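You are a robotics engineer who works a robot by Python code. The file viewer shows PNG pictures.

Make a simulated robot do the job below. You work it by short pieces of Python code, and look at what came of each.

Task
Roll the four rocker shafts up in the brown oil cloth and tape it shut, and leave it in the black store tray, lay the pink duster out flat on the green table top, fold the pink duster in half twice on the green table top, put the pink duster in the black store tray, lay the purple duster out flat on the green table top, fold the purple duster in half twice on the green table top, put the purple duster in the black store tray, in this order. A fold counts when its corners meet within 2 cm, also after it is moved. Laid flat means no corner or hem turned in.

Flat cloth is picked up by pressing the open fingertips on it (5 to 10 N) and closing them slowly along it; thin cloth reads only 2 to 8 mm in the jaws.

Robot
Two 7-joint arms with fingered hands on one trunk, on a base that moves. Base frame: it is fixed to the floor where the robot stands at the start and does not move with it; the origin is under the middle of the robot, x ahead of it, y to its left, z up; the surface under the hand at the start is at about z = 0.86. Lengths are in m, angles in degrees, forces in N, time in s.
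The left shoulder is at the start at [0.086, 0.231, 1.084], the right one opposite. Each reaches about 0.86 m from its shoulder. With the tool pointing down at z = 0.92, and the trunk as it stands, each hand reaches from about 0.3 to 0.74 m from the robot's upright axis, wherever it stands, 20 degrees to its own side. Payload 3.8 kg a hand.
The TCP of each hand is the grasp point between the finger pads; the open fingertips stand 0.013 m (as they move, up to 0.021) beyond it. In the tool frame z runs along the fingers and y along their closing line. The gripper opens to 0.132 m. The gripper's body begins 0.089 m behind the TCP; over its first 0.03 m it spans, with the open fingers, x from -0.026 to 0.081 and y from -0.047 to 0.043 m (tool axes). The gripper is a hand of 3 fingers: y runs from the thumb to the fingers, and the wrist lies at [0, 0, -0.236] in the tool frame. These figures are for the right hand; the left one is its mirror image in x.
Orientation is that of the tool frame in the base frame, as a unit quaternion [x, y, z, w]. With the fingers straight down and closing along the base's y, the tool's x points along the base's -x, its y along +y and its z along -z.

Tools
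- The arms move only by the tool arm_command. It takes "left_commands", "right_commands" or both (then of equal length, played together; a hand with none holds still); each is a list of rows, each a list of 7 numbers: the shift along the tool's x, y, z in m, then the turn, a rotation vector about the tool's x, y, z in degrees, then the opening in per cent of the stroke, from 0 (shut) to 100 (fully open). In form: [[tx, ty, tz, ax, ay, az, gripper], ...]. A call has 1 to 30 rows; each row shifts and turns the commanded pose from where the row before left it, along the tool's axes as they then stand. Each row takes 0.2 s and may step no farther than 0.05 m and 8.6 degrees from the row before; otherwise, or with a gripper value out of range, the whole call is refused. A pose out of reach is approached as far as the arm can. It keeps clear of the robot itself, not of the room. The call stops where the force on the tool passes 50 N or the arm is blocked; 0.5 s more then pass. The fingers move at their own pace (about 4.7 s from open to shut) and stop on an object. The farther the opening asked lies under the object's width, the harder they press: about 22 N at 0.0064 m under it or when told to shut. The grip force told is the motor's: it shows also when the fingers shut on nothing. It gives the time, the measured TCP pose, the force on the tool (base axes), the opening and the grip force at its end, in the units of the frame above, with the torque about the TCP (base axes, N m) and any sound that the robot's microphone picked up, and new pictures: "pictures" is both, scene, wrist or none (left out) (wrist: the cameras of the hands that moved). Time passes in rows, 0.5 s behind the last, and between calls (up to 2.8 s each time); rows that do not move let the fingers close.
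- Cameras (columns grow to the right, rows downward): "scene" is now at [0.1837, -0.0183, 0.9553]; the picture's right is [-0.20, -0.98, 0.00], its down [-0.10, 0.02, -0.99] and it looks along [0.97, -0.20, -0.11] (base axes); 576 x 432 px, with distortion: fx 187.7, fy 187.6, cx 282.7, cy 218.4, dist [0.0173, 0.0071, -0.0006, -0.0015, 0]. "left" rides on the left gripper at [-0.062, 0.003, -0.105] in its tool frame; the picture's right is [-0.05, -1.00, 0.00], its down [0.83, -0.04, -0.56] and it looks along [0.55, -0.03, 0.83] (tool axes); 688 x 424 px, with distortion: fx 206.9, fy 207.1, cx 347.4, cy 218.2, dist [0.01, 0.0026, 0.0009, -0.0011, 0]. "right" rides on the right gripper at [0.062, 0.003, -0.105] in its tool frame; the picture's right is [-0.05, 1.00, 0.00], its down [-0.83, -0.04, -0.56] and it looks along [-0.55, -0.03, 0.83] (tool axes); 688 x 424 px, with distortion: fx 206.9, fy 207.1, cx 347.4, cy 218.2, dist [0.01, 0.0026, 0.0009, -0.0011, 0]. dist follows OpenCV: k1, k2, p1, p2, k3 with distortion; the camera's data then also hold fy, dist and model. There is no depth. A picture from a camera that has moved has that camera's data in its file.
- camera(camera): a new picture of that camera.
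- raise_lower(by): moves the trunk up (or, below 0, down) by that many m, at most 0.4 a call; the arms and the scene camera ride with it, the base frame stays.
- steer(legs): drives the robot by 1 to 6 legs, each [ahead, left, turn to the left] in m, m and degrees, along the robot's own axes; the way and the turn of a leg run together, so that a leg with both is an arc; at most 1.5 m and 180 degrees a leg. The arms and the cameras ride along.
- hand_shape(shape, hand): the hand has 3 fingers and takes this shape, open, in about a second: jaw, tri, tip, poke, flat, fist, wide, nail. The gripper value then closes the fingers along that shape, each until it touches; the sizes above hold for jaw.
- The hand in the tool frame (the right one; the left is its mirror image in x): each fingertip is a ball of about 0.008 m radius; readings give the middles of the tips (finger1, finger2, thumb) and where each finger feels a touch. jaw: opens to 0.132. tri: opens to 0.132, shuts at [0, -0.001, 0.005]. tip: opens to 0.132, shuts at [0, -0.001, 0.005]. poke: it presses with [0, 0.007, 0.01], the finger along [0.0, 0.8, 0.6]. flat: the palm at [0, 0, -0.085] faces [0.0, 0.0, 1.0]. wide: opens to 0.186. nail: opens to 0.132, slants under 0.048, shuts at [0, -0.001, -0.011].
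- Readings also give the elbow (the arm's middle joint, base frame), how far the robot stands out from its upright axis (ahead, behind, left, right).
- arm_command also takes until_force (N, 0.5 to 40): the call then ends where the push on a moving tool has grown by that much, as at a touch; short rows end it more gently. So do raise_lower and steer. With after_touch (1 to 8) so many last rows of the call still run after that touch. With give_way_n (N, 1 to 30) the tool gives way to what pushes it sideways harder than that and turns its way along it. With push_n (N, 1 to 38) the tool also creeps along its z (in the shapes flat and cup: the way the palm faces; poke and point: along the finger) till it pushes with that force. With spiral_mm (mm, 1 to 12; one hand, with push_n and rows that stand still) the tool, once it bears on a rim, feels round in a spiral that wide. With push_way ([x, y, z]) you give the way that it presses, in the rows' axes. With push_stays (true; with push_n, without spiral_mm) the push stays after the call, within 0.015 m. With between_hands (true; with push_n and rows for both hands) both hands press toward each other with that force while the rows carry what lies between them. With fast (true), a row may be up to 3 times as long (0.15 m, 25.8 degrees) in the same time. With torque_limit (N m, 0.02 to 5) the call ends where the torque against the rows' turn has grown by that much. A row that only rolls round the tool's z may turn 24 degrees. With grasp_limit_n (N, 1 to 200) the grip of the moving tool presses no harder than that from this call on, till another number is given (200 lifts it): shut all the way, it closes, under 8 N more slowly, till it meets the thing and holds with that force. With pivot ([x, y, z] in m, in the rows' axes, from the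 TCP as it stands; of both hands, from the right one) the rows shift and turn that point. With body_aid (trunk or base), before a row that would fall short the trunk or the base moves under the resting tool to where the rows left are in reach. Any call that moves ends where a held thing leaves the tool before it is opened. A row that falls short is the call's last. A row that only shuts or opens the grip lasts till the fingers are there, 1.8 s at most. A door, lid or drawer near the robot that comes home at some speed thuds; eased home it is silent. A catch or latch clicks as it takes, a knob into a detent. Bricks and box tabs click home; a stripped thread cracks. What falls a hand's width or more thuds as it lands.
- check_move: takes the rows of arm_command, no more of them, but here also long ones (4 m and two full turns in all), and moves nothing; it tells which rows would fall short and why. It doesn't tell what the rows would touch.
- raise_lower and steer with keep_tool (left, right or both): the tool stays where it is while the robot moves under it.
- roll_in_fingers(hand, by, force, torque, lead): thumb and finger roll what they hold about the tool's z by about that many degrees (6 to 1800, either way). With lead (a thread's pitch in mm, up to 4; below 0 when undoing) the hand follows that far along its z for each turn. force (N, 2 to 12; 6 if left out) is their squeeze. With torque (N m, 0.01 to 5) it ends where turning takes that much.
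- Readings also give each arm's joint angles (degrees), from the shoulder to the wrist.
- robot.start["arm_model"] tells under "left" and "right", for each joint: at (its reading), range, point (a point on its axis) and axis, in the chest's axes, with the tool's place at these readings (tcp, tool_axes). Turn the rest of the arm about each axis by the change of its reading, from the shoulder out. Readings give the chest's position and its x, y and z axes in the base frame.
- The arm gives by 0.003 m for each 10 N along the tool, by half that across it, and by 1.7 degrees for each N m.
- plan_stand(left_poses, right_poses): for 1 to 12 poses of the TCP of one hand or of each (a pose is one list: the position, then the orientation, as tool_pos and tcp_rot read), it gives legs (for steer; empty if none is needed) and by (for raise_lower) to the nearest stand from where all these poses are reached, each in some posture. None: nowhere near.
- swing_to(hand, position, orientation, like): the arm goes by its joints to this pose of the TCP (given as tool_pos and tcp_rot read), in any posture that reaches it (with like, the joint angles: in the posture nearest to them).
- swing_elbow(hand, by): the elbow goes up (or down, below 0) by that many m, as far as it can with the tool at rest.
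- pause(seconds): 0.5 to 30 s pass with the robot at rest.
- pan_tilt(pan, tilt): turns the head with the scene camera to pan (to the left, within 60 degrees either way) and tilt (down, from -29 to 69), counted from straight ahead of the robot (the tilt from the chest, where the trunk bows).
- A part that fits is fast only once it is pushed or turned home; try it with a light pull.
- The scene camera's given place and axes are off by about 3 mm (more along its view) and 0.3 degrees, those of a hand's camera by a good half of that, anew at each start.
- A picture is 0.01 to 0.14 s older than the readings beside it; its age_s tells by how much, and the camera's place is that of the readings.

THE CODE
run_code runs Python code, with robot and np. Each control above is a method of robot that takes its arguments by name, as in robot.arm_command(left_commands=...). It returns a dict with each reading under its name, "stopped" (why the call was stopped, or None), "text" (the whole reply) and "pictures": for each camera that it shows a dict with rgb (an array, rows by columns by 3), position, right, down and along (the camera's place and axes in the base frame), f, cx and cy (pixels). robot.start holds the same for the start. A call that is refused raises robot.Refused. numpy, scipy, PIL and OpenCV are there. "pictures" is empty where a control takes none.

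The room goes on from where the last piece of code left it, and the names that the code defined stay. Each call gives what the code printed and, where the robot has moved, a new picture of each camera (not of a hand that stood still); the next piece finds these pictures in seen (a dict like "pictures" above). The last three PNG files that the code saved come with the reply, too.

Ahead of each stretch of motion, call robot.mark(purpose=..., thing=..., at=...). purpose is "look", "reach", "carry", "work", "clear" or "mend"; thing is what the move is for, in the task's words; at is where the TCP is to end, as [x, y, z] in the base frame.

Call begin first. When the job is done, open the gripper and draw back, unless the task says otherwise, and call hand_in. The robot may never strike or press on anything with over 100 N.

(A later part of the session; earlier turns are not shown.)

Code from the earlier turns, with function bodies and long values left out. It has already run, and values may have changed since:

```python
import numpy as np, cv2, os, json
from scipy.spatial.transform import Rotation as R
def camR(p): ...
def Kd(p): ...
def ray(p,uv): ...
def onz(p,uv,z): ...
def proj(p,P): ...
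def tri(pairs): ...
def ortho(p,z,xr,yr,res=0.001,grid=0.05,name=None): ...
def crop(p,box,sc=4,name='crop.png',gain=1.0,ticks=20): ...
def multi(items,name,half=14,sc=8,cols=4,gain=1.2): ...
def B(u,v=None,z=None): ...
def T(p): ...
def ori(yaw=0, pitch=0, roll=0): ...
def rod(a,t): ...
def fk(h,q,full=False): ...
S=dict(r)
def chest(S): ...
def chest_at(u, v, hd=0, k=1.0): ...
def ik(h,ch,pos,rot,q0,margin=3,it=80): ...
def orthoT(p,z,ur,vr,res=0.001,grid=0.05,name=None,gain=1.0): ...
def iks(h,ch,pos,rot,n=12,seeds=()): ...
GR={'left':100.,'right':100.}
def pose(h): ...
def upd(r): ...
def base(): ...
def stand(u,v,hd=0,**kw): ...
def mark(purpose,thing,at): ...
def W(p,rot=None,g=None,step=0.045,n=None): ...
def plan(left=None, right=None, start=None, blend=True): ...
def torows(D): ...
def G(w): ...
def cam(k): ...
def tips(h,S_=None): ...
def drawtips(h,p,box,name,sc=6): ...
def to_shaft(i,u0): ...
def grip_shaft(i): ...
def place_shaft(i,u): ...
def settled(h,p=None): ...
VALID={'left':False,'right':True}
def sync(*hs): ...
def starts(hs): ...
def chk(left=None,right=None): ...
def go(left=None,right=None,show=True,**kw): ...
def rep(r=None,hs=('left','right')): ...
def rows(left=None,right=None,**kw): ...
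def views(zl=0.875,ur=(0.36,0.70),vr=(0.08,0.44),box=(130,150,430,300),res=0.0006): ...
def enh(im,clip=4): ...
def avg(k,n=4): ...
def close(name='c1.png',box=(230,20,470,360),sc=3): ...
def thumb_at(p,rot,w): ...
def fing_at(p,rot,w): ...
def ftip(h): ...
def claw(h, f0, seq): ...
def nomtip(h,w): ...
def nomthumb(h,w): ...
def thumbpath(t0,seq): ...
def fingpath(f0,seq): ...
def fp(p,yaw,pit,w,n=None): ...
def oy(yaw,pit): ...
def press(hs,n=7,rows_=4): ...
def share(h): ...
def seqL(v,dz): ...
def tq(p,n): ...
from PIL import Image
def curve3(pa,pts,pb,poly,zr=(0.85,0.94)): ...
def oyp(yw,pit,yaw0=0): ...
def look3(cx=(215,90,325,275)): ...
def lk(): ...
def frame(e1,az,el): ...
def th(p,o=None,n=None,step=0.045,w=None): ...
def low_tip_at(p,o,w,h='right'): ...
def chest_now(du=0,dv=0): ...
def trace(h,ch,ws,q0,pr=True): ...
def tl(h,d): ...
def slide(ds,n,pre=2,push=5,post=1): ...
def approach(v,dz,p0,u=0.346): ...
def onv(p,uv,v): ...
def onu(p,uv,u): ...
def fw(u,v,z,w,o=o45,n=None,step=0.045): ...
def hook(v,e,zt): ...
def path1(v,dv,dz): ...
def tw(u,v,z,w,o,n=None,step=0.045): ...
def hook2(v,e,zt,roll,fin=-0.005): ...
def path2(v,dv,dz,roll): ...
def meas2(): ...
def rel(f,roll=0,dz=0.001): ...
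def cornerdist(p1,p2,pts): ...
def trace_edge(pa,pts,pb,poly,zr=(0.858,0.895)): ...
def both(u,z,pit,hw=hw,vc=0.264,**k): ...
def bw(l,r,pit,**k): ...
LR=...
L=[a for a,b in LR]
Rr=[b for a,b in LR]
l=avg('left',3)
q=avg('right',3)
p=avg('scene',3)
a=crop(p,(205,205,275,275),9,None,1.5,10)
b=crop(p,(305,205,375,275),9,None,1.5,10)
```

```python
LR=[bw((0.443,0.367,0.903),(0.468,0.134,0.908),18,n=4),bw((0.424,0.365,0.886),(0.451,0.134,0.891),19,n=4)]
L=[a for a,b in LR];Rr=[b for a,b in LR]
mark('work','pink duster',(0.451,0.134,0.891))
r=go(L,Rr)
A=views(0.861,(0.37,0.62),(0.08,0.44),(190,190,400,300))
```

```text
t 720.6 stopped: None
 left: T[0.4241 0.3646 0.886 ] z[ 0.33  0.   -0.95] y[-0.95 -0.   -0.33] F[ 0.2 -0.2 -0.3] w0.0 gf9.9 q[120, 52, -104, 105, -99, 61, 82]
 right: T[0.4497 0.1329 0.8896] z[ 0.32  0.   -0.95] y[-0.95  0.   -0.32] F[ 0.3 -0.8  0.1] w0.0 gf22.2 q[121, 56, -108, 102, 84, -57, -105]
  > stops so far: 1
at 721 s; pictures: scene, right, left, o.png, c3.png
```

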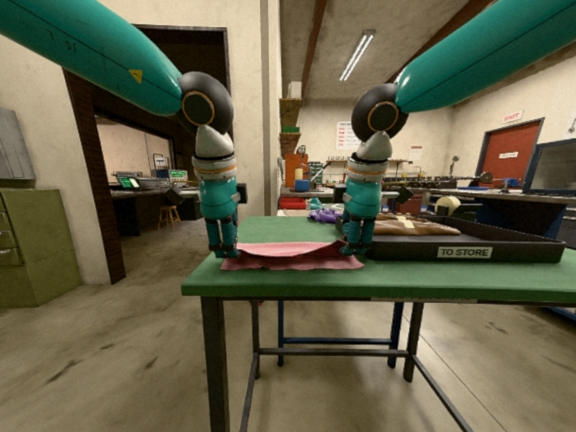

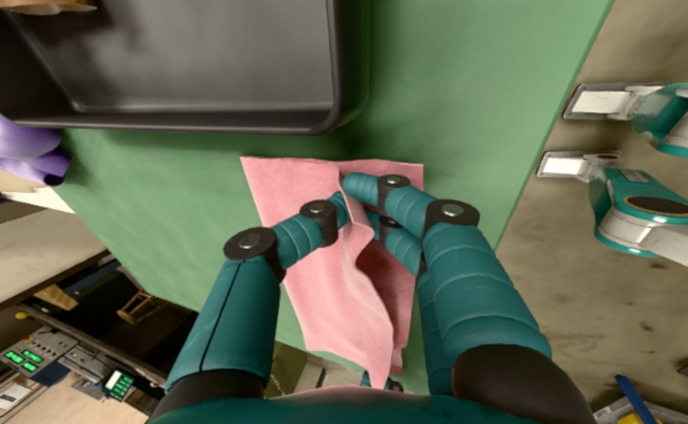

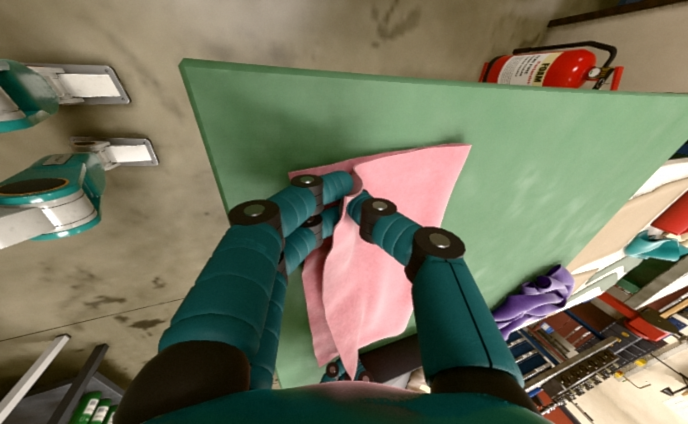

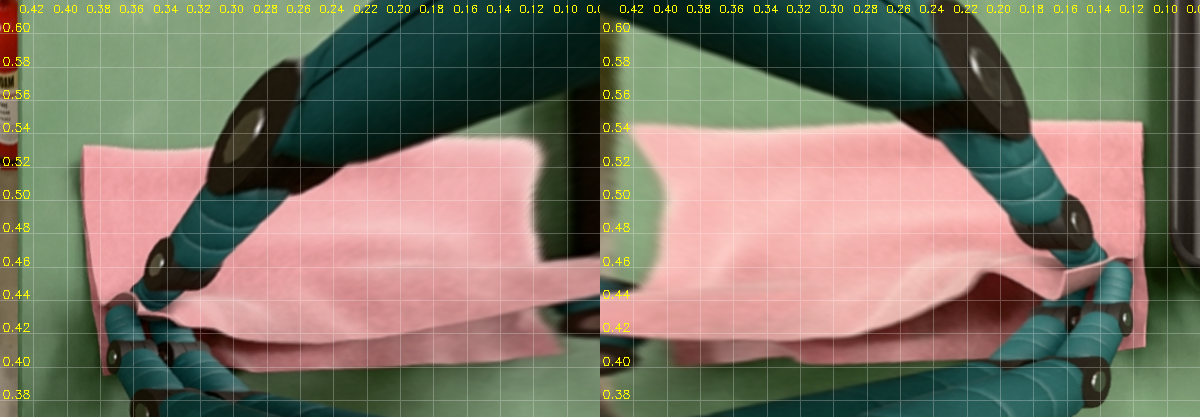

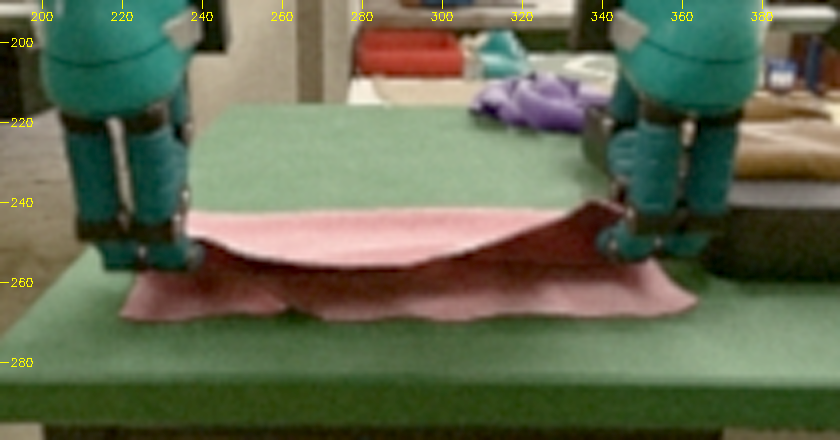

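```python
def relm(t,roll=0,dz=0.001):
    return [tw(t[0]+0.002,t[1],t[2]+dz,0.016,ori(90,11,roll),n=3),tw(t[0]+0.002,t[1],t[2]+dz,0.046,ori(90,2,roll),n=5),W(None,None,None,n=1)]
tL=ftip('left')[1]+[-0.004,0,-0.007];tR=ftip('right')[1]+[-0.002,0,-0.007];print(tL,tR)
L=[W(pose('left')[0]+[-0.004,0,-0.007],None,None,n=2)]+relm(tL);Rr=[W(pose('right')[0]+[-0.002,0,-0.007],None,None,n=2)]+relm(tR)
mark('clear','pink duster',(0.43,0.134,0.885))
r=go(L,Rr)
A=views(0.861,(0.37,0.62),(0.08,0.44),(190,190,400,300))
```

```text
[0.4268537  0.36449345 0.87486133] [0.45104553 0.13279465 0.8812969 ]
t 723.2 stopped: None
 left: T[0.3964 0.3641 0.8787] z[ 0.03 -0.   -1.  ] y[-1.    0.   -0.03] F[ 0.2 -0.3 -0.1] w0.0466 gf0.0 q[117, 50, -100, 95, -79, 68, 65]
 right: T[0.4196 0.1323 0.8847] z[ 0.03  0.   -1.  ] y[-1.    0.   -0.03] F[ 0.4 -0.4 -0.1] w0.0451 gf0.1 q[118, 53, -103, 92, 104, -67, -121]
  > stops so far: 1
at 723 s; pictures: scene, right, left, o.png, c3.png
```

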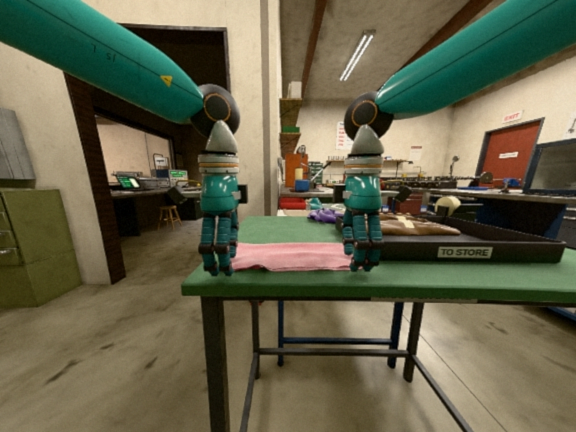

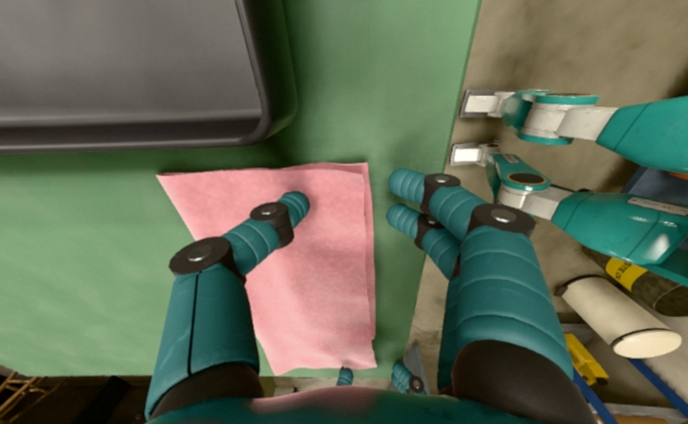

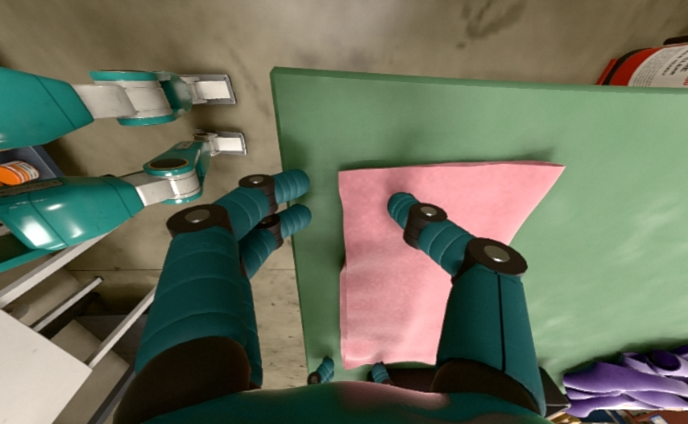

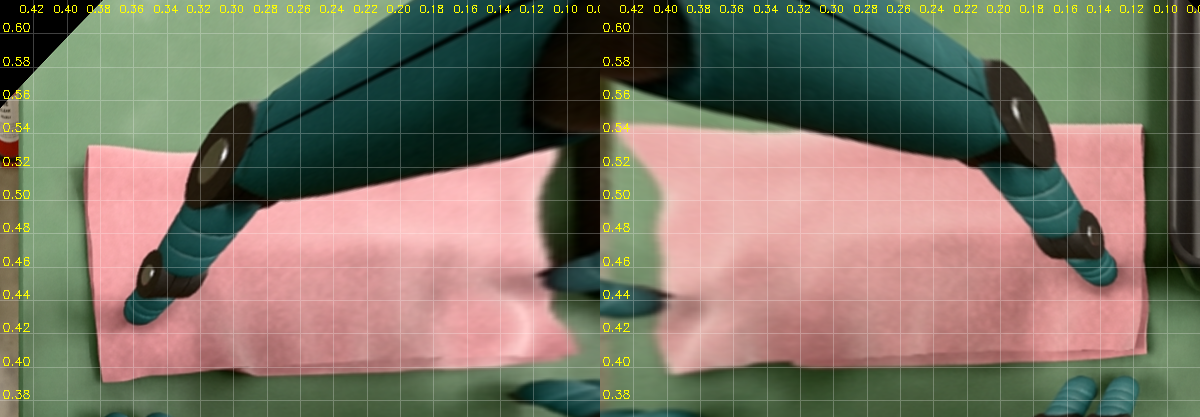

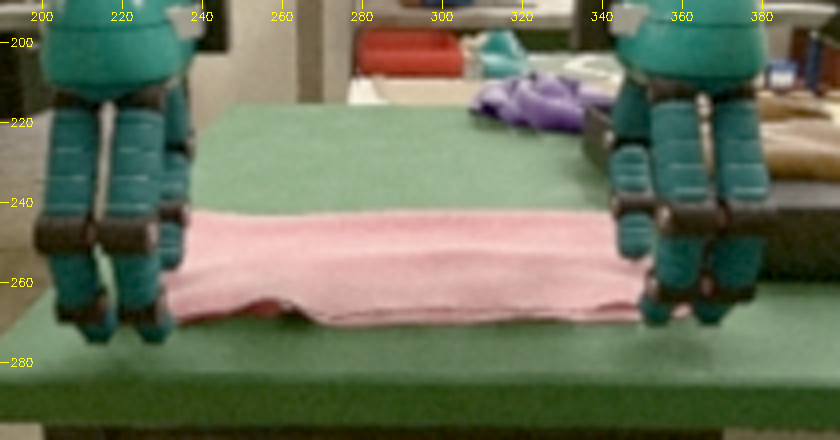

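```python
sync('left','right')
oL=ori(2.4,0,-0.8)
L=[W((0.405,0.355,0.92),ori(80,2),G(0.07)),W((0.45,0.28,0.925),ori(25,0),G(0.118)),W((0.466,0.248,0.895),oL,G(0.118),n=4),W((0.466,0.248,0.876),oL,G(0.118),n=3)]
Rr=[W((0.412,0.125,0.93),ori(90,8),G(0.066)),W((0.36,0.08,0.97),ori(90,30),G(0.066)),W((0.335,0.07,0.965),ori(90,42),None,n=4),W(None,None,None,n=3)]
mark('reach','pink duster',(0.466,0.248,0.872))
if chk(L,Rr):
    r=go(L,Rr)
    F0=S['left_contact_force'];T0=S['left_wrist_torque'];print(F0,T0,T(tips('left')))
```

```text
16 ['right hand would fall short: row 13 (row 13: joint 4 at its end (1 is at the shoulder); short by 0.006 m and 3.0 degrees; another posture of the arm reaches the last pose; with body_aid the robot looks for a place from which the rows are in reach)']
at 723 s; pictures: scene
```

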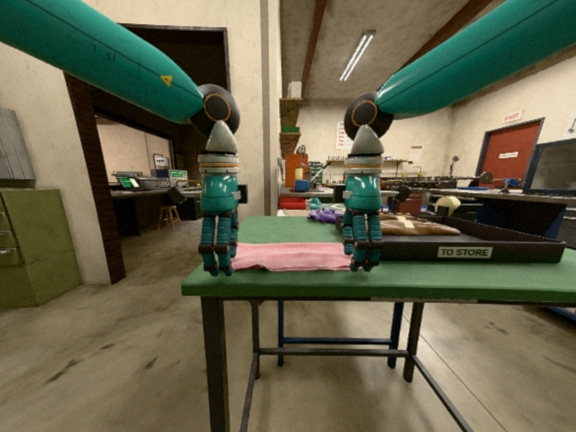

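```python
Rr=[W((0.412,0.125,0.93),ori(90,8),G(0.066)),W((0.385,0.09,0.965),ori(90,28),G(0.066)),W((0.365,0.08,0.96),ori(90,38),None,n=4),W(None,None,None,n=3)]
if chk(L,Rr):
    r=go(L,Rr)
    F0=S['left_contact_force'];T0=S['left_wrist_torque'];print(F0,T0,T(tips('left')))
    r=press(['left'],5,5);print(share('left'),T(tips('left')),S['left_contact_force'],S['left_wrist_torque'])
```

```text
16 ['every row is in reach']
t 727.0 stopped: None
 left: T[0.4663 0.2486 0.8756] z[ 0.   -0.01 -1.  ] y[-0.04  1.   -0.01] F[ 0.3 -0.5  0.1] w0.1188 gf0.1 q[113, 24, -90, 56, -77, 79, -34]
 right: T[0.366  0.0799 0.96  ] z[ 0.62 -0.   -0.79] y[-0.79  0.   -0.62] F[ 0.4 -0.6  0.2] w0.0655 gf0.0 q[128, 76, -109, 139, 55, -67, -79]
  > stops so far: 1
[0.2, -0.5, 0.1] [0.09, 0.02, -0.01] [[0.47547103 0.31605087 0.87013869]
 [0.45170039 0.31486829 0.86872505]
 [0.46968631 0.18041568 0.87208098]]
t 728.4 stopped: None
 left: T[0.4662 0.2481 0.8696] z[ 0.   -0.01 -1.  ] y[-0.04  1.   -0.01] F[ 0.7 -1.7  5.7] w0.118 gf0.1 q[112, 23, -90, 55, -78, 79, -34]
  > stops so far: 1
(0.0884, 0.0214, 5.7) [[0.47521692 0.31565253 0.86430322]
 [0.45165618 0.31424346 0.86404701]
 [0.46970106 0.18000207 0.86593716]] [0.4, -1.8, 5.7] [0.49, 0.05, -0.01]
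at 728 s; pictures: scene, right, left
```

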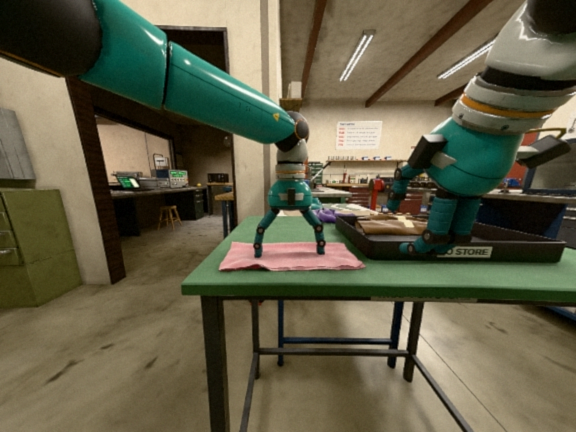

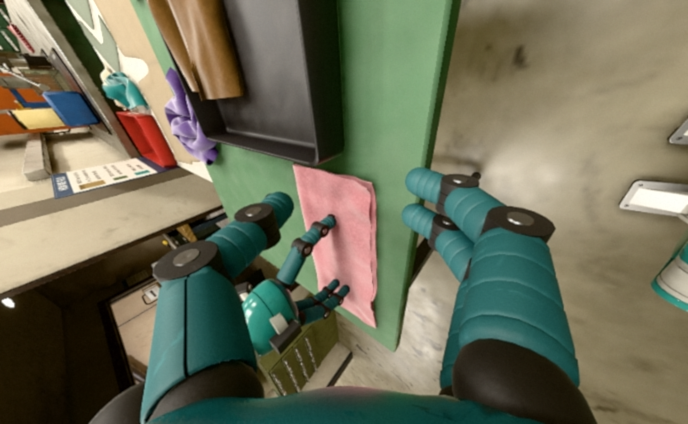

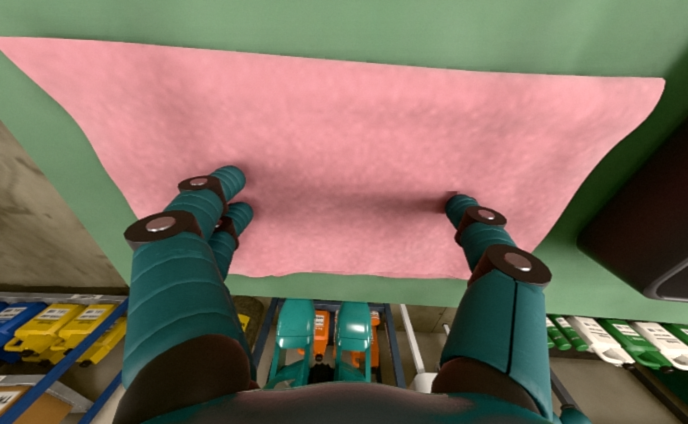

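```python
g=GR['left']
mark('work','pink duster',(0.466,0.248,0.870))
r=rows(left=[[0,0,0,-0.7,0,0,g]]*2+[[0,0,0,0,0,0,g]]*2,push_n=5)
print(T(tips('left')),S['left_contact_force'],S['left_wrist_torque'])
off=(S['left_wrist_torque'][0]-T0[0])/(S['left_contact_force'][2]-F0[2]);print(off)
```

```text
t 729.4 stopped: None
 left: T[0.4661 0.248  0.8692] z[ 0.  0. -1.] y[-0.04  1.    0.  ] F[ 0.  -0.6  4.8] w0.118 gf0.1 q[112, 23, -90, 55, -78, 79, -34]
  > stops so far: 1
[[0.47513891 0.31558725 0.86459734]
 [0.45157844 0.31418055 0.86430532]
 [0.46875736 0.17908799 0.86544325]] [-0.1, -0.6, 4.8] [0.07, 0.03, -0.01]
-0.004255319148936168
at 729 s; pictures: scene
```

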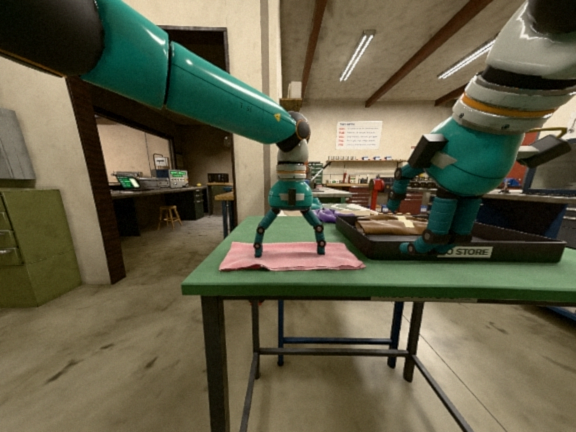

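```python
sync('left');p0,q0=pose('left')
Rz=lambda a:R.from_euler('z',a,degrees=True)
L=[W((0.467,0.262,p0[2]),Rz(20)*q0,None,n=4),W((0.468,0.264,p0[2]),Rz(88.5)*q0,None,n=12),W(None,None,None,n=1)]
r=go(L,None,push_n=5)
A=views(0.861,(0.30,0.64),(0.12,0.40),(190,190,400,330))
```

```text
t 733.2 stopped: None
 left: T[0.4682 0.2645 0.8691] z[-0.01  0.01 -1.  ] y[-1.   -0.01  0.01] F[ 0.5 -0.8  3.8] w0.1169 gf0.0 q[114, 25, -94, 56, -74, 78, 53]
  > stops so far: 1
at 733 s; pictures: scene, left, o.png, c3.png
```

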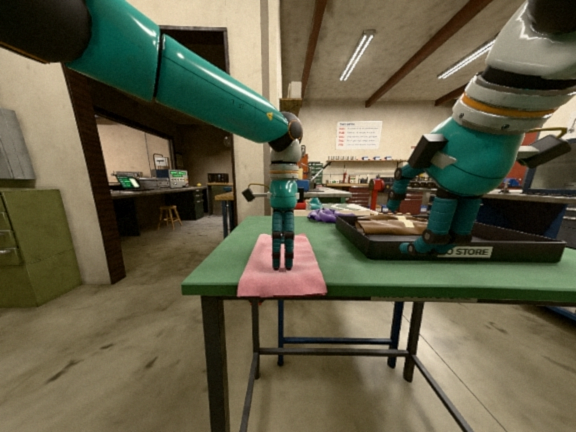

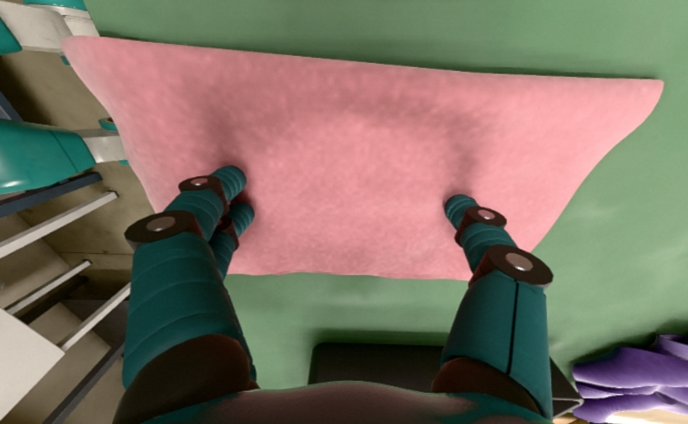

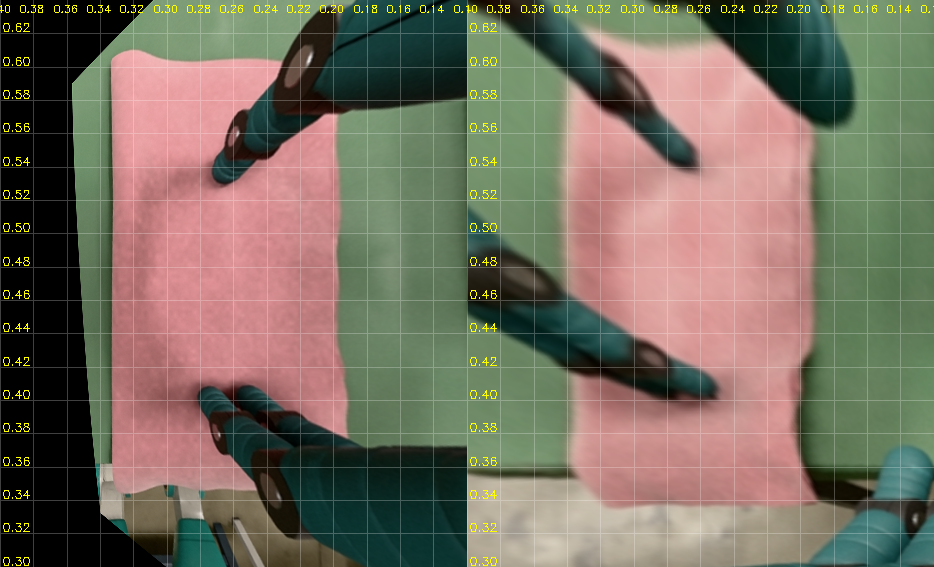

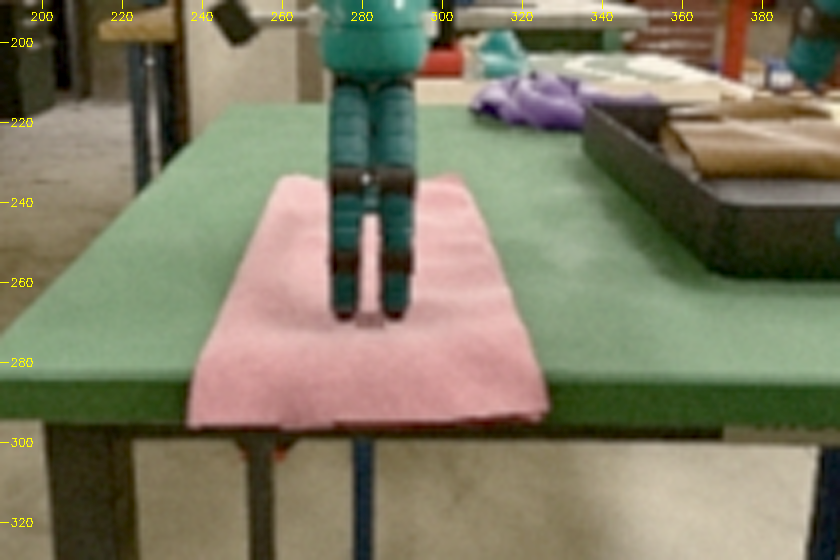

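```python
sync('left','right')
eL,zL,eR,zR=0.3555,0.8565,0.3595,0.8605
vL,vR=0.311,0.217
oLh,oRh=ori(90,45,-3),ori(90,45,3)
L=[W((0.462,0.270,0.905),ori(90,4),G(0.10),n=3),W((0.39,0.305,0.945),ori(90,30,-3),G(0.066)),fw(eL-0.040,vL,zL+0.040,0.066,oLh),fw(eL-0.040,vL,zL+0.012,0.066,oLh,n=2)]
Rr=[W((0.365,0.085,0.96),None,None,n=3),W((0.355,0.16,0.95),ori(90,42,3),None),fw(eR-0.040,vR,zR+0.040,0.066,oRh),fw(eR-0.040,vR,zR+0.012,0.066,oRh,n=2)]
mark('reach','pink duster',(0.345,vL,0.90))
if chk(L,Rr):
    r=go(L,Rr)
    A=views(0.861,(0.30,0.64),(0.12,0.40),(190,190,400,330))
```

```text
11 ['every row is in reach']
t 735.9 stopped: None
 left: T[0.3408 0.3123 0.8981] z[ 0.71 -0.04 -0.71] y[-0.71 -0.04 -0.71] F[ 0.5 -0.8 -0.3] w0.0655 gf0.2 q[122, 42, -109, 133, -139, 81, 132]
 right: T[0.3449 0.2152 0.9053] z[ 0.71  0.04 -0.71] y[-0.71  0.04 -0.71] F[ 0.6 -0.8  0.3] w0.0655 gf0.0 q[120, 44, -106, 134, 41, -82, -50]
  > stops so far: 1
at 736 s; pictures: scene, right, left, o.png, c3.png
```

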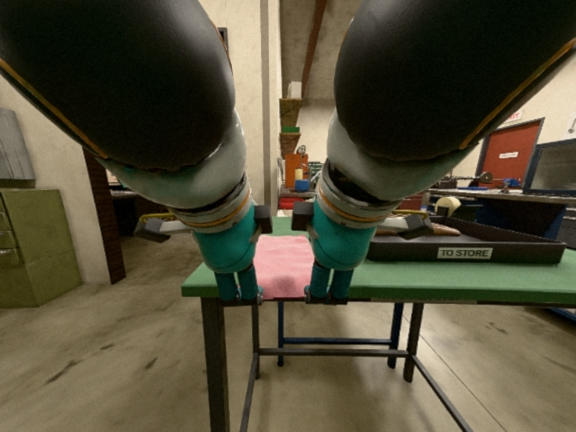

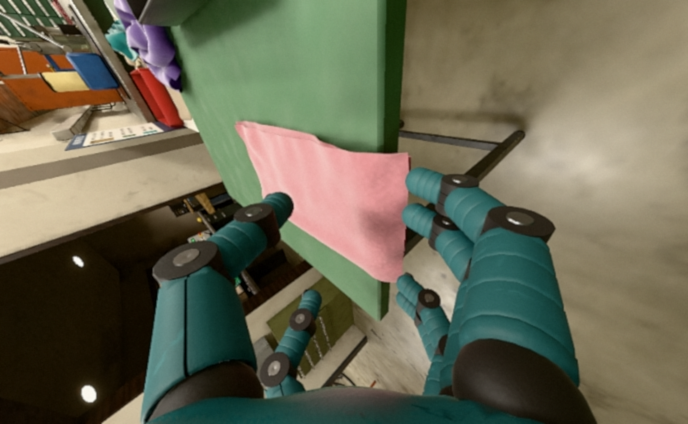

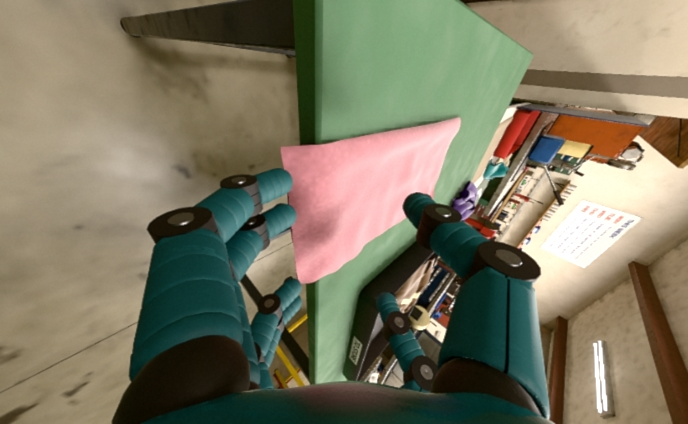

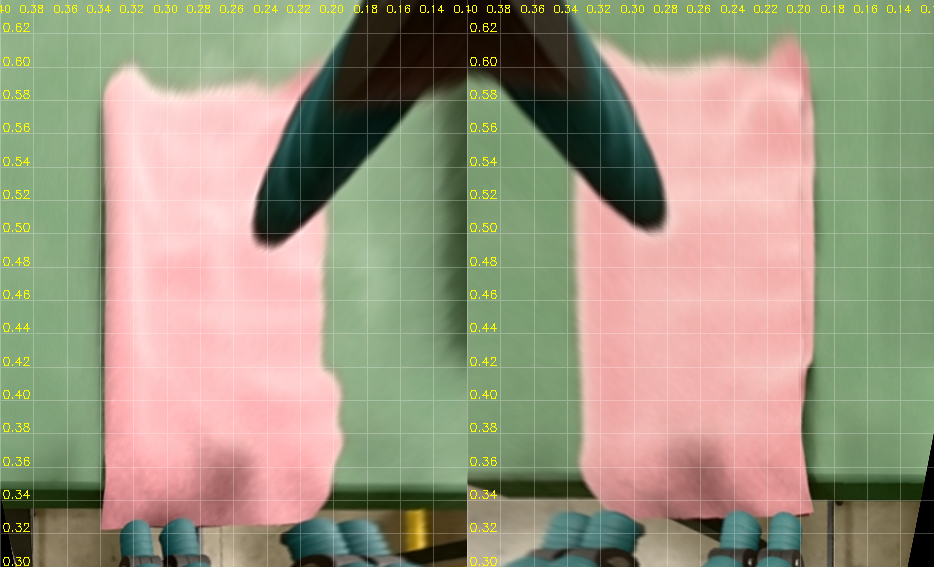

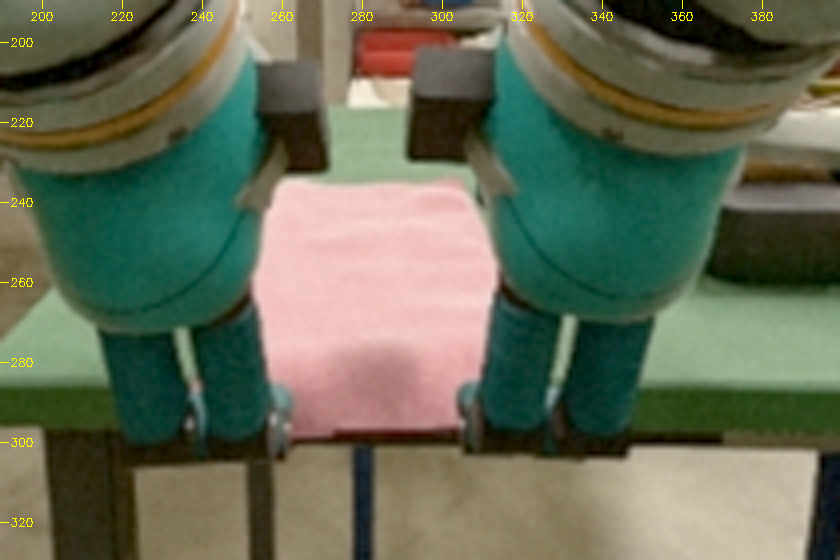

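```python
def hook3(v,e,zt,roll,fin=-0.008):
    o=ori(90,45,roll)
    return [fw(e-0.040,v,zt-0.016,0.066,o,n=2),fw(e-0.026,v,zt-0.036,0.066,o,n=2),fw(e-0.011,v,zt-0.032,0.058,o,n=2),
            fw(e-0.011,v,zt-0.004,0.03,o,n=5),fw(e+fin,v,zt+0.008,0.006,o,n=4),W(None,None,0,n=3)]
L=hook3(0.312,eL,zL,-3);Rr=hook3(0.219,eR,zR,3)
mark('reach','pink duster',(0.35,0.312,0.875))
if chk(L,Rr):
    r=go(L,Rr)
    l=cam('left');q=cam('right')
    a=crop(l,(290,135,410,295),5,None,1.3,20);b=crop(q,(290,135,410,295),5,None,1.3,20)
    Image.fromarray(np.hstack([a,b])).save('c1.png')
    crop(cam('scene'),(190,190,400,330),5,'c3.png',1.4,20)
```

```text
18 ['every row is in reach']
t 740.3 stopped: None
 left: T[0.3517 0.3119 0.873 ] z[ 0.71 -0.04 -0.71] y[-0.71 -0.04 -0.71] F[-0.2 -1.1 -0.5] w0.0056 gf13.3 q[119, 40, -111, 130, -143, 79, 132]
 right: T[0.3555 0.2192 0.8806] z[ 0.71  0.04 -0.71] y[-0.71  0.04 -0.71] F[ 0.8 -0.1 -0.2] w0.0037 gf16.6 q[118, 42, -108, 130, 38, -81, -50]
  > stops so far: 1
at 740 s; pictures: scene, right, left, c1.png, c3.png
```

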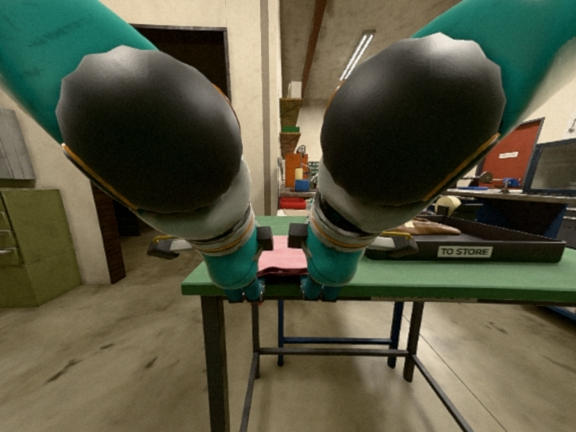

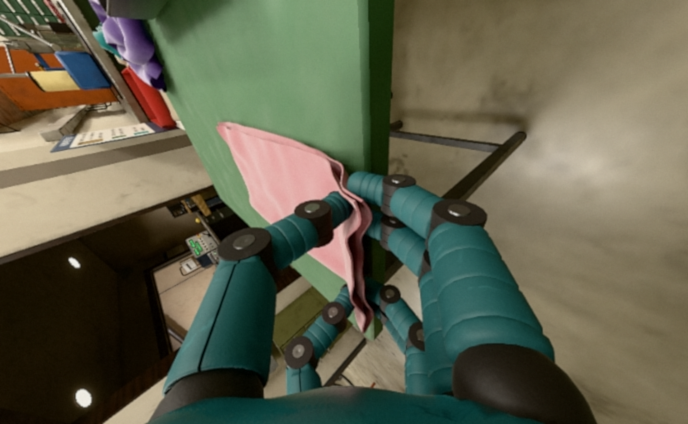

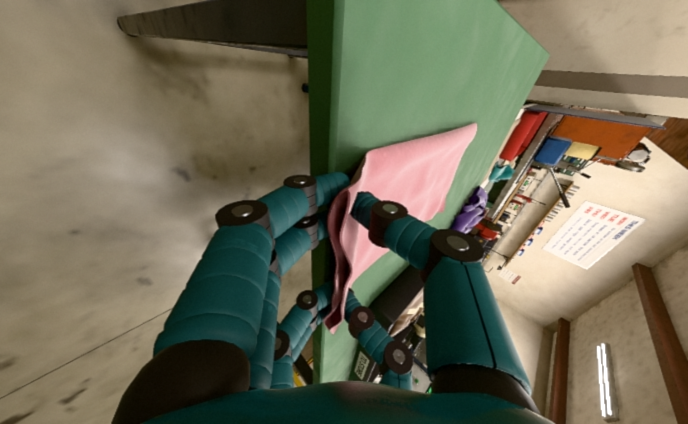

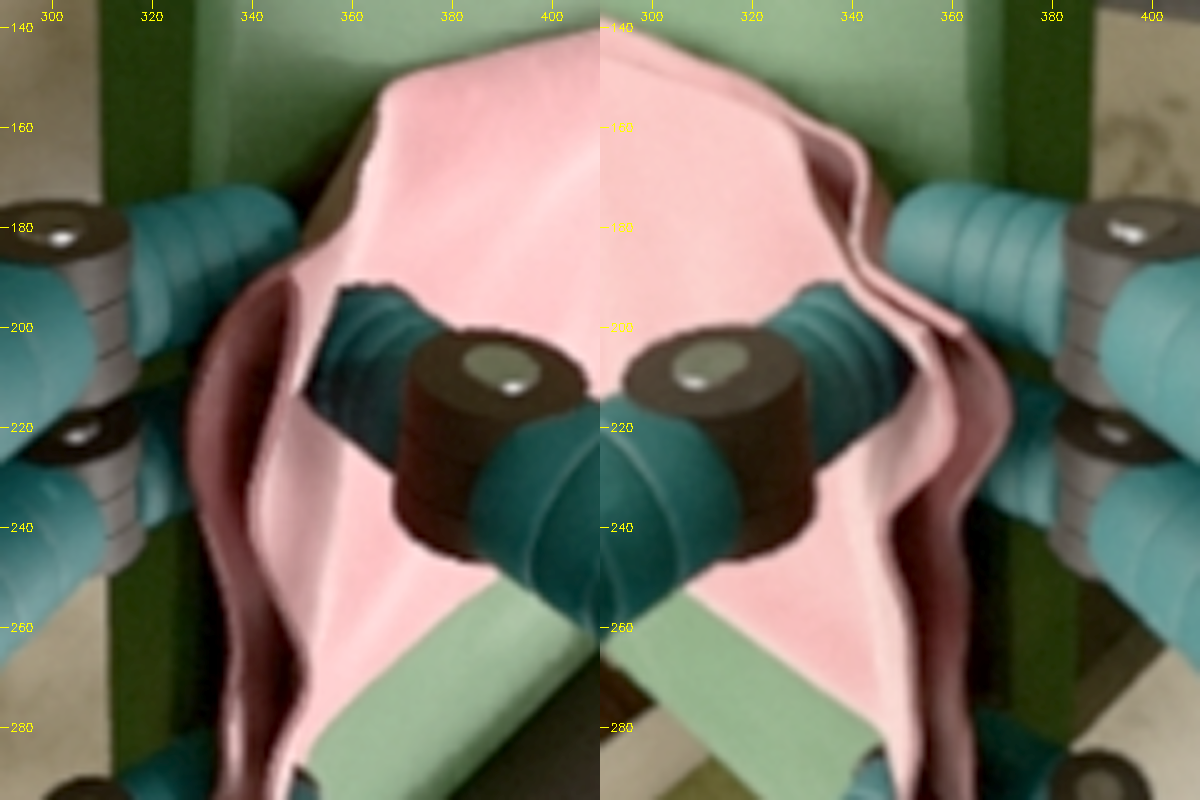

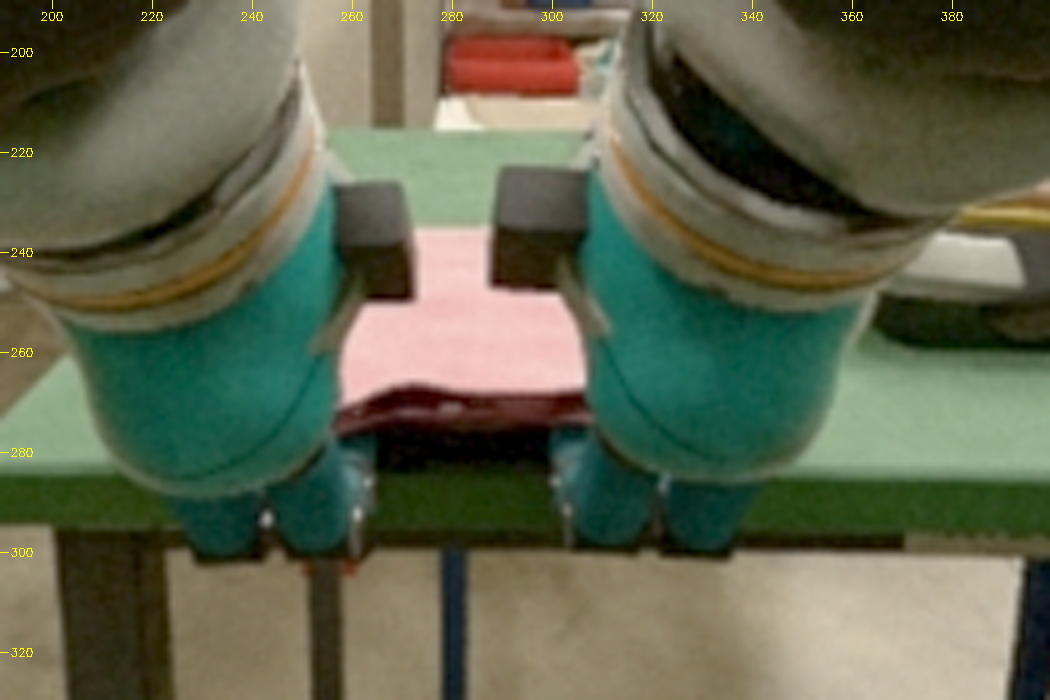

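```python
def b2(u,z,pit,vl=0.3115,vr=0.2185,du=0.004,dz=0.005,**k):
    return W((u-du,vl,z-dz),ori(90,pit,-3),**k),W((u,vr,z),ori(90,pit,3),**k)
LR=[b2(0.368,0.912,34,n=3),b2(0.398,0.952,12,n=4)]
mark('work','pink duster',(0.575,0.2185,0.888))
L=[a for a,b in LR];Rr=[b for a,b in LR]
if chk(L,Rr):
    r=go(L,Rr)
    b0=base();r=stand(b0[0][0]+0.098,b0[0][1],b0[1]);VALID['left']=VALID['right']=False;sync('left','right')
    print(pose('left')[0],pose('right')[0])
    A=views(0.861,(0.40,0.66),(0.14,0.40),(190,170,400,330))
```

```text
7 ['every row is in reach']
t 742.2 stopped: None
 left: T[0.3936 0.3106 0.9449] z[ 0.21 -0.05 -0.98] y[-0.98 -0.01 -0.21] F[ 0.1 -2.7 -0.3] w0.003 gf22.1 q[127, 49, -100, 103, -82, 64, 78]
 right: T[0.3979 0.2191 0.9534] z[ 0.2   0.05 -0.98] y[-0.98  0.01 -0.2 ] F[0.4 1.6 0.1] w0.0015 gf21.7 q[125, 50, -97, 101, 98, -68, -103]
  > stops so far: 1
base (array([-0.0247,  0.2636]), np.float64(0.4))
[0.48925137 0.3096271  0.9448    ] [0.49323825 0.21815041 0.9534    ]
at 744 s; pictures: scene, right, left, o.png, c3.png
```

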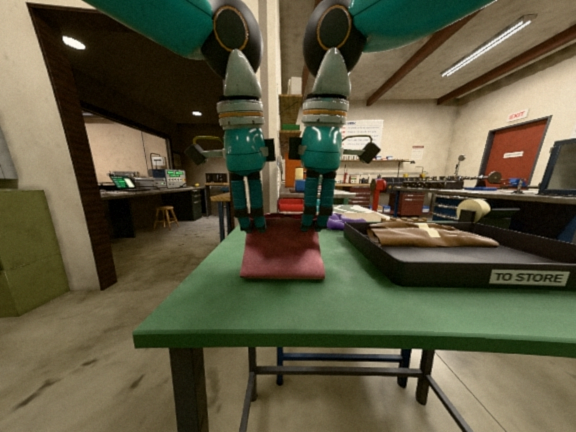

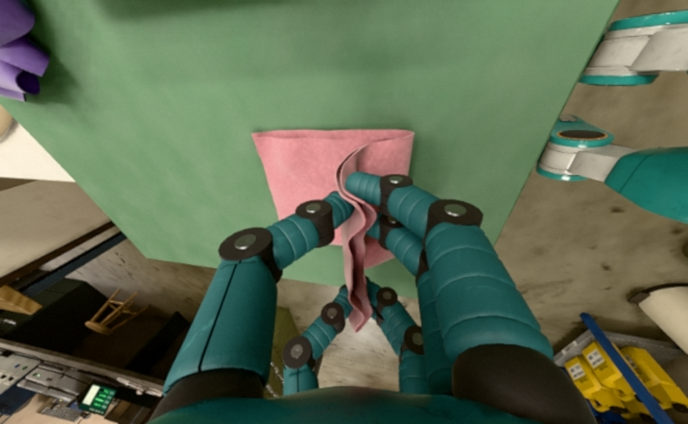

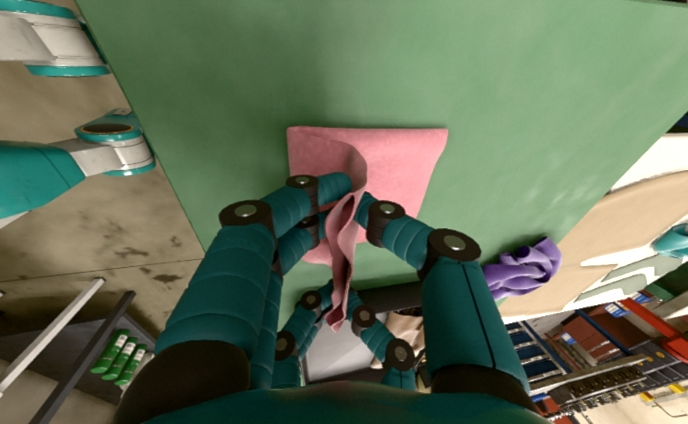

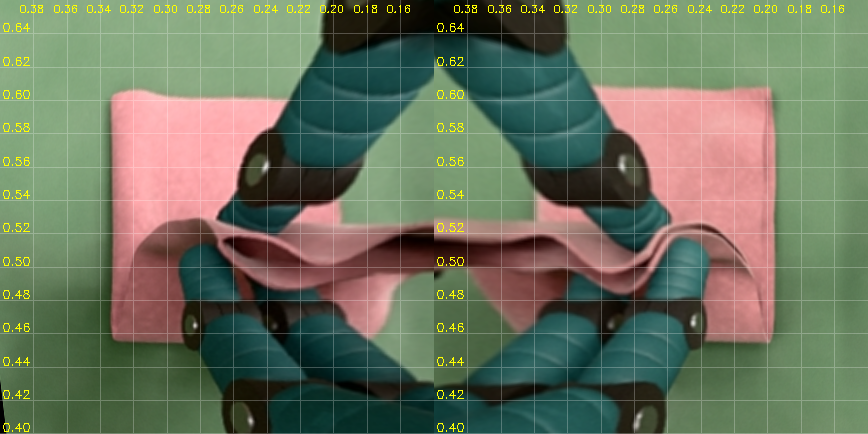

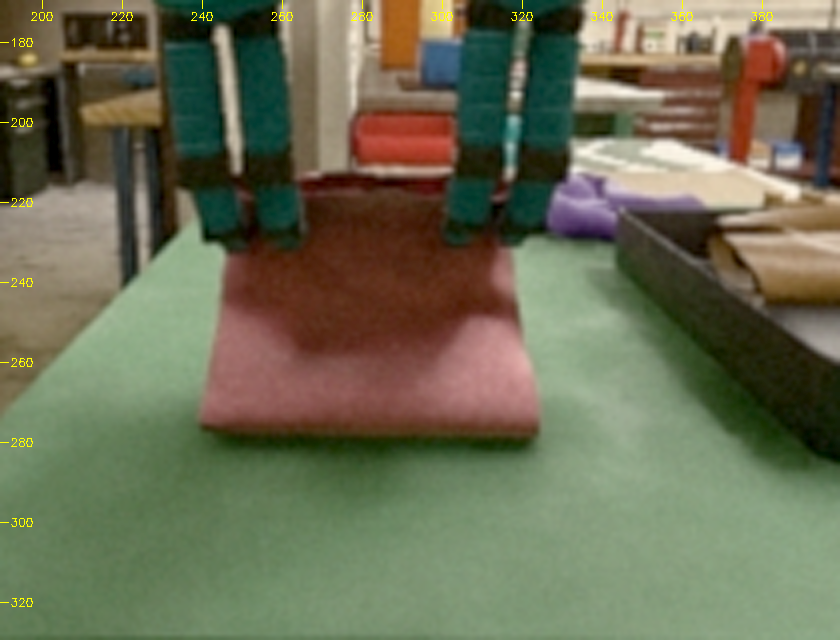

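```python
kw=dict(vl=0.3095,vr=0.2195,dz=0.007)
LR=[b2(0.522,0.935,-4,n=3,**kw),b2(0.548,0.908,-16,n=4,**kw)]
L=[a for a,b in LR];Rr=[b for a,b in LR]
LRf=LR+[b2(0.575,0.888,-19,n=4,**kw)]
if chk([a for a,b in LRf],[b for a,b in LRf]):
    r=go(L,Rr)
    A=views(0.862,(0.42,0.66),(0.14,0.40),(190,170,400,330))
```

```text
11 ['left hand would fall short: row 11 (row 11: the arm is stretched; short by 0.008 m and 1.0 degrees; the last pose is in reach with the trunk moved by -0.05 m; with body_aid the robot looks for a place from which the rows are in reach)', 'right hand would fall short: row 11 (row 11: the arm is stretched; short by 0.009 m and 1.0 degrees; the last pose is in reach with the trunk moved by -0.05 m; with body_aid the robot looks for a place from which the rows are in reach)']
at 744 s; pictures: scene
```

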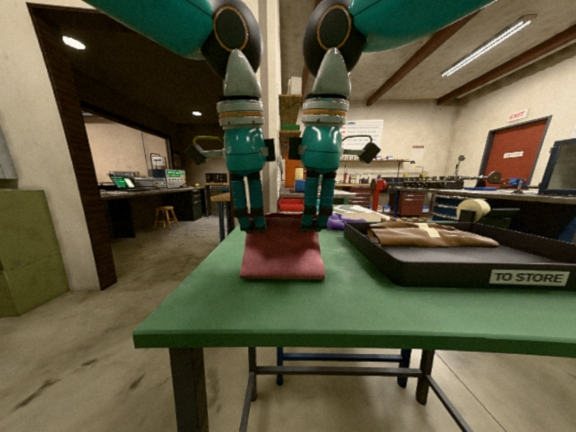

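```python
LR=[b2(0.522,0.935,-3,n=3,**kw),b2(0.548,0.908,-12,n=4,**kw)]
L=[a for a,b in LR];Rr=[b for a,b in LR]
LRf=LR+[b2(0.577,0.888,-14,n=4,**kw)]
if chk([a for a,b in LRf],[b for a,b in LRf]):
    r=go(L,Rr)
    A=views(0.862,(0.42,0.66),(0.14,0.40),(190,170,400,330))
```

```text
11 ['every row is in reach']
t 745.7 stopped: None
 left: T[0.544  0.3088 0.9014] z[-0.21 -0.05 -0.98] y[-0.98  0.01  0.21] F[ 0.4 -2.6  0.2] w0.003 gf22.1 q[115, 31, -95, 55, -61, 85, 43]
 right: T[0.5483 0.22   0.9084] z[-0.21  0.05 -0.98] y[-0.98 -0.01  0.21] F[0.2 1.6 0.1] w0.0015 gf21.6 q[114, 32, -92, 54, 117, -88, -137]
  > stops so far: 1
at 746 s; pictures: scene, right, left, o.png, c3.png
```

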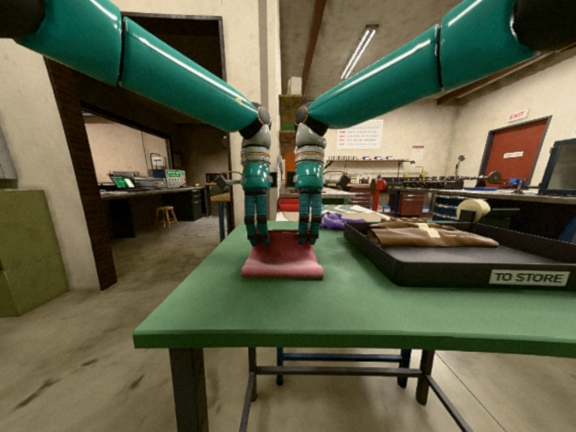

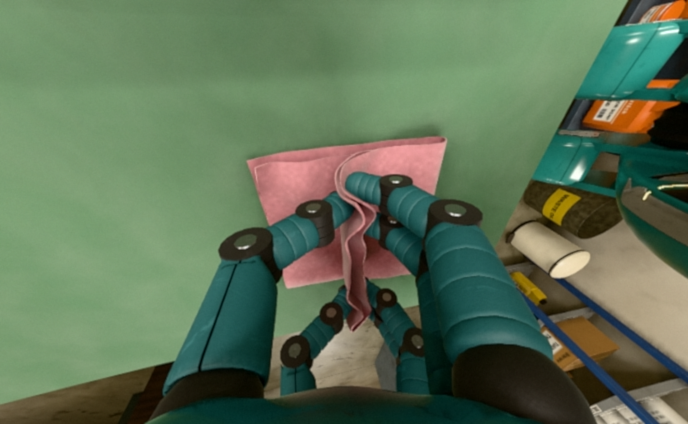

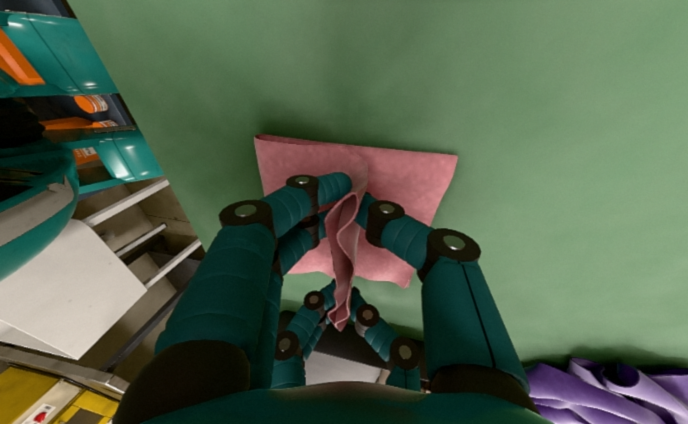

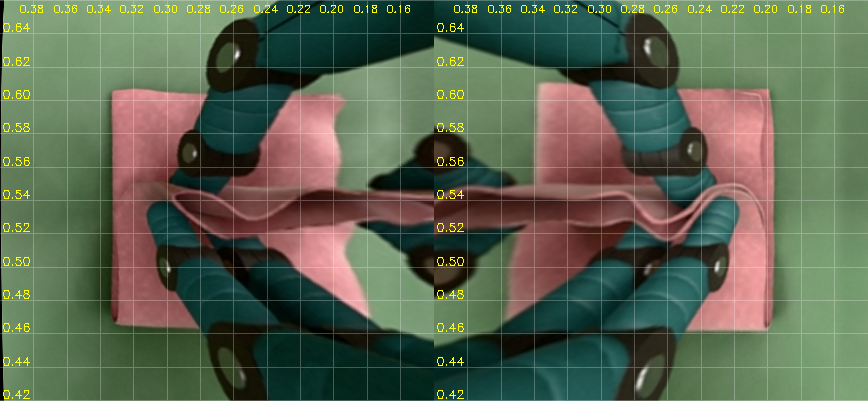

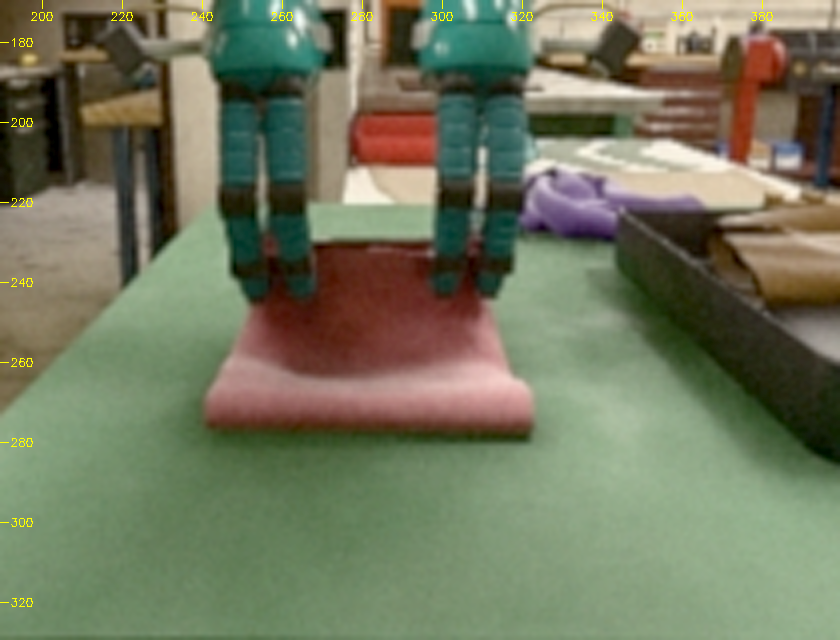

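```python
kw=dict(vl=0.3095,vr=0.2195,dz=0.006,du=0.003)
LR=[b2(0.572,0.888,-14,n=5,**kw)]
r=go([a for a,b in LR],[b for a,b in LR])
A=views(0.862,(0.42,0.66),(0.14,0.40),(190,170,400,330))
print(ftip('left'),ftip('right'))
```

```text
t 747.3 stopped: None
 left: T[0.5698 0.3092 0.8823] z[-0.24 -0.05 -0.97] y[-0.97  0.01  0.24] F[-0.1 -2.9 -0.2] w0.003 gf22.0 q[112, 22, -95, 34, -60, 91, 32]
 right: T[0.5721 0.2195 0.8876] z[-0.24  0.05 -0.97] y[-0.97 -0.01  0.24] F[0.1 2.4 0.1] w0.0015 gf22.3 q[111, 23, -92, 34, 116, -92, -147]
  > stops so far: 1
(array([0.5621354 , 0.3083002 , 0.87976021]), array([0.57573303, 0.30898887, 0.87909848])) (array([0.56522164, 0.21997173, 0.88529105]), array([0.57601664, 0.22007315, 0.88480363]))
at 747 s; pictures: scene, right, left, o.png, c3.png
```

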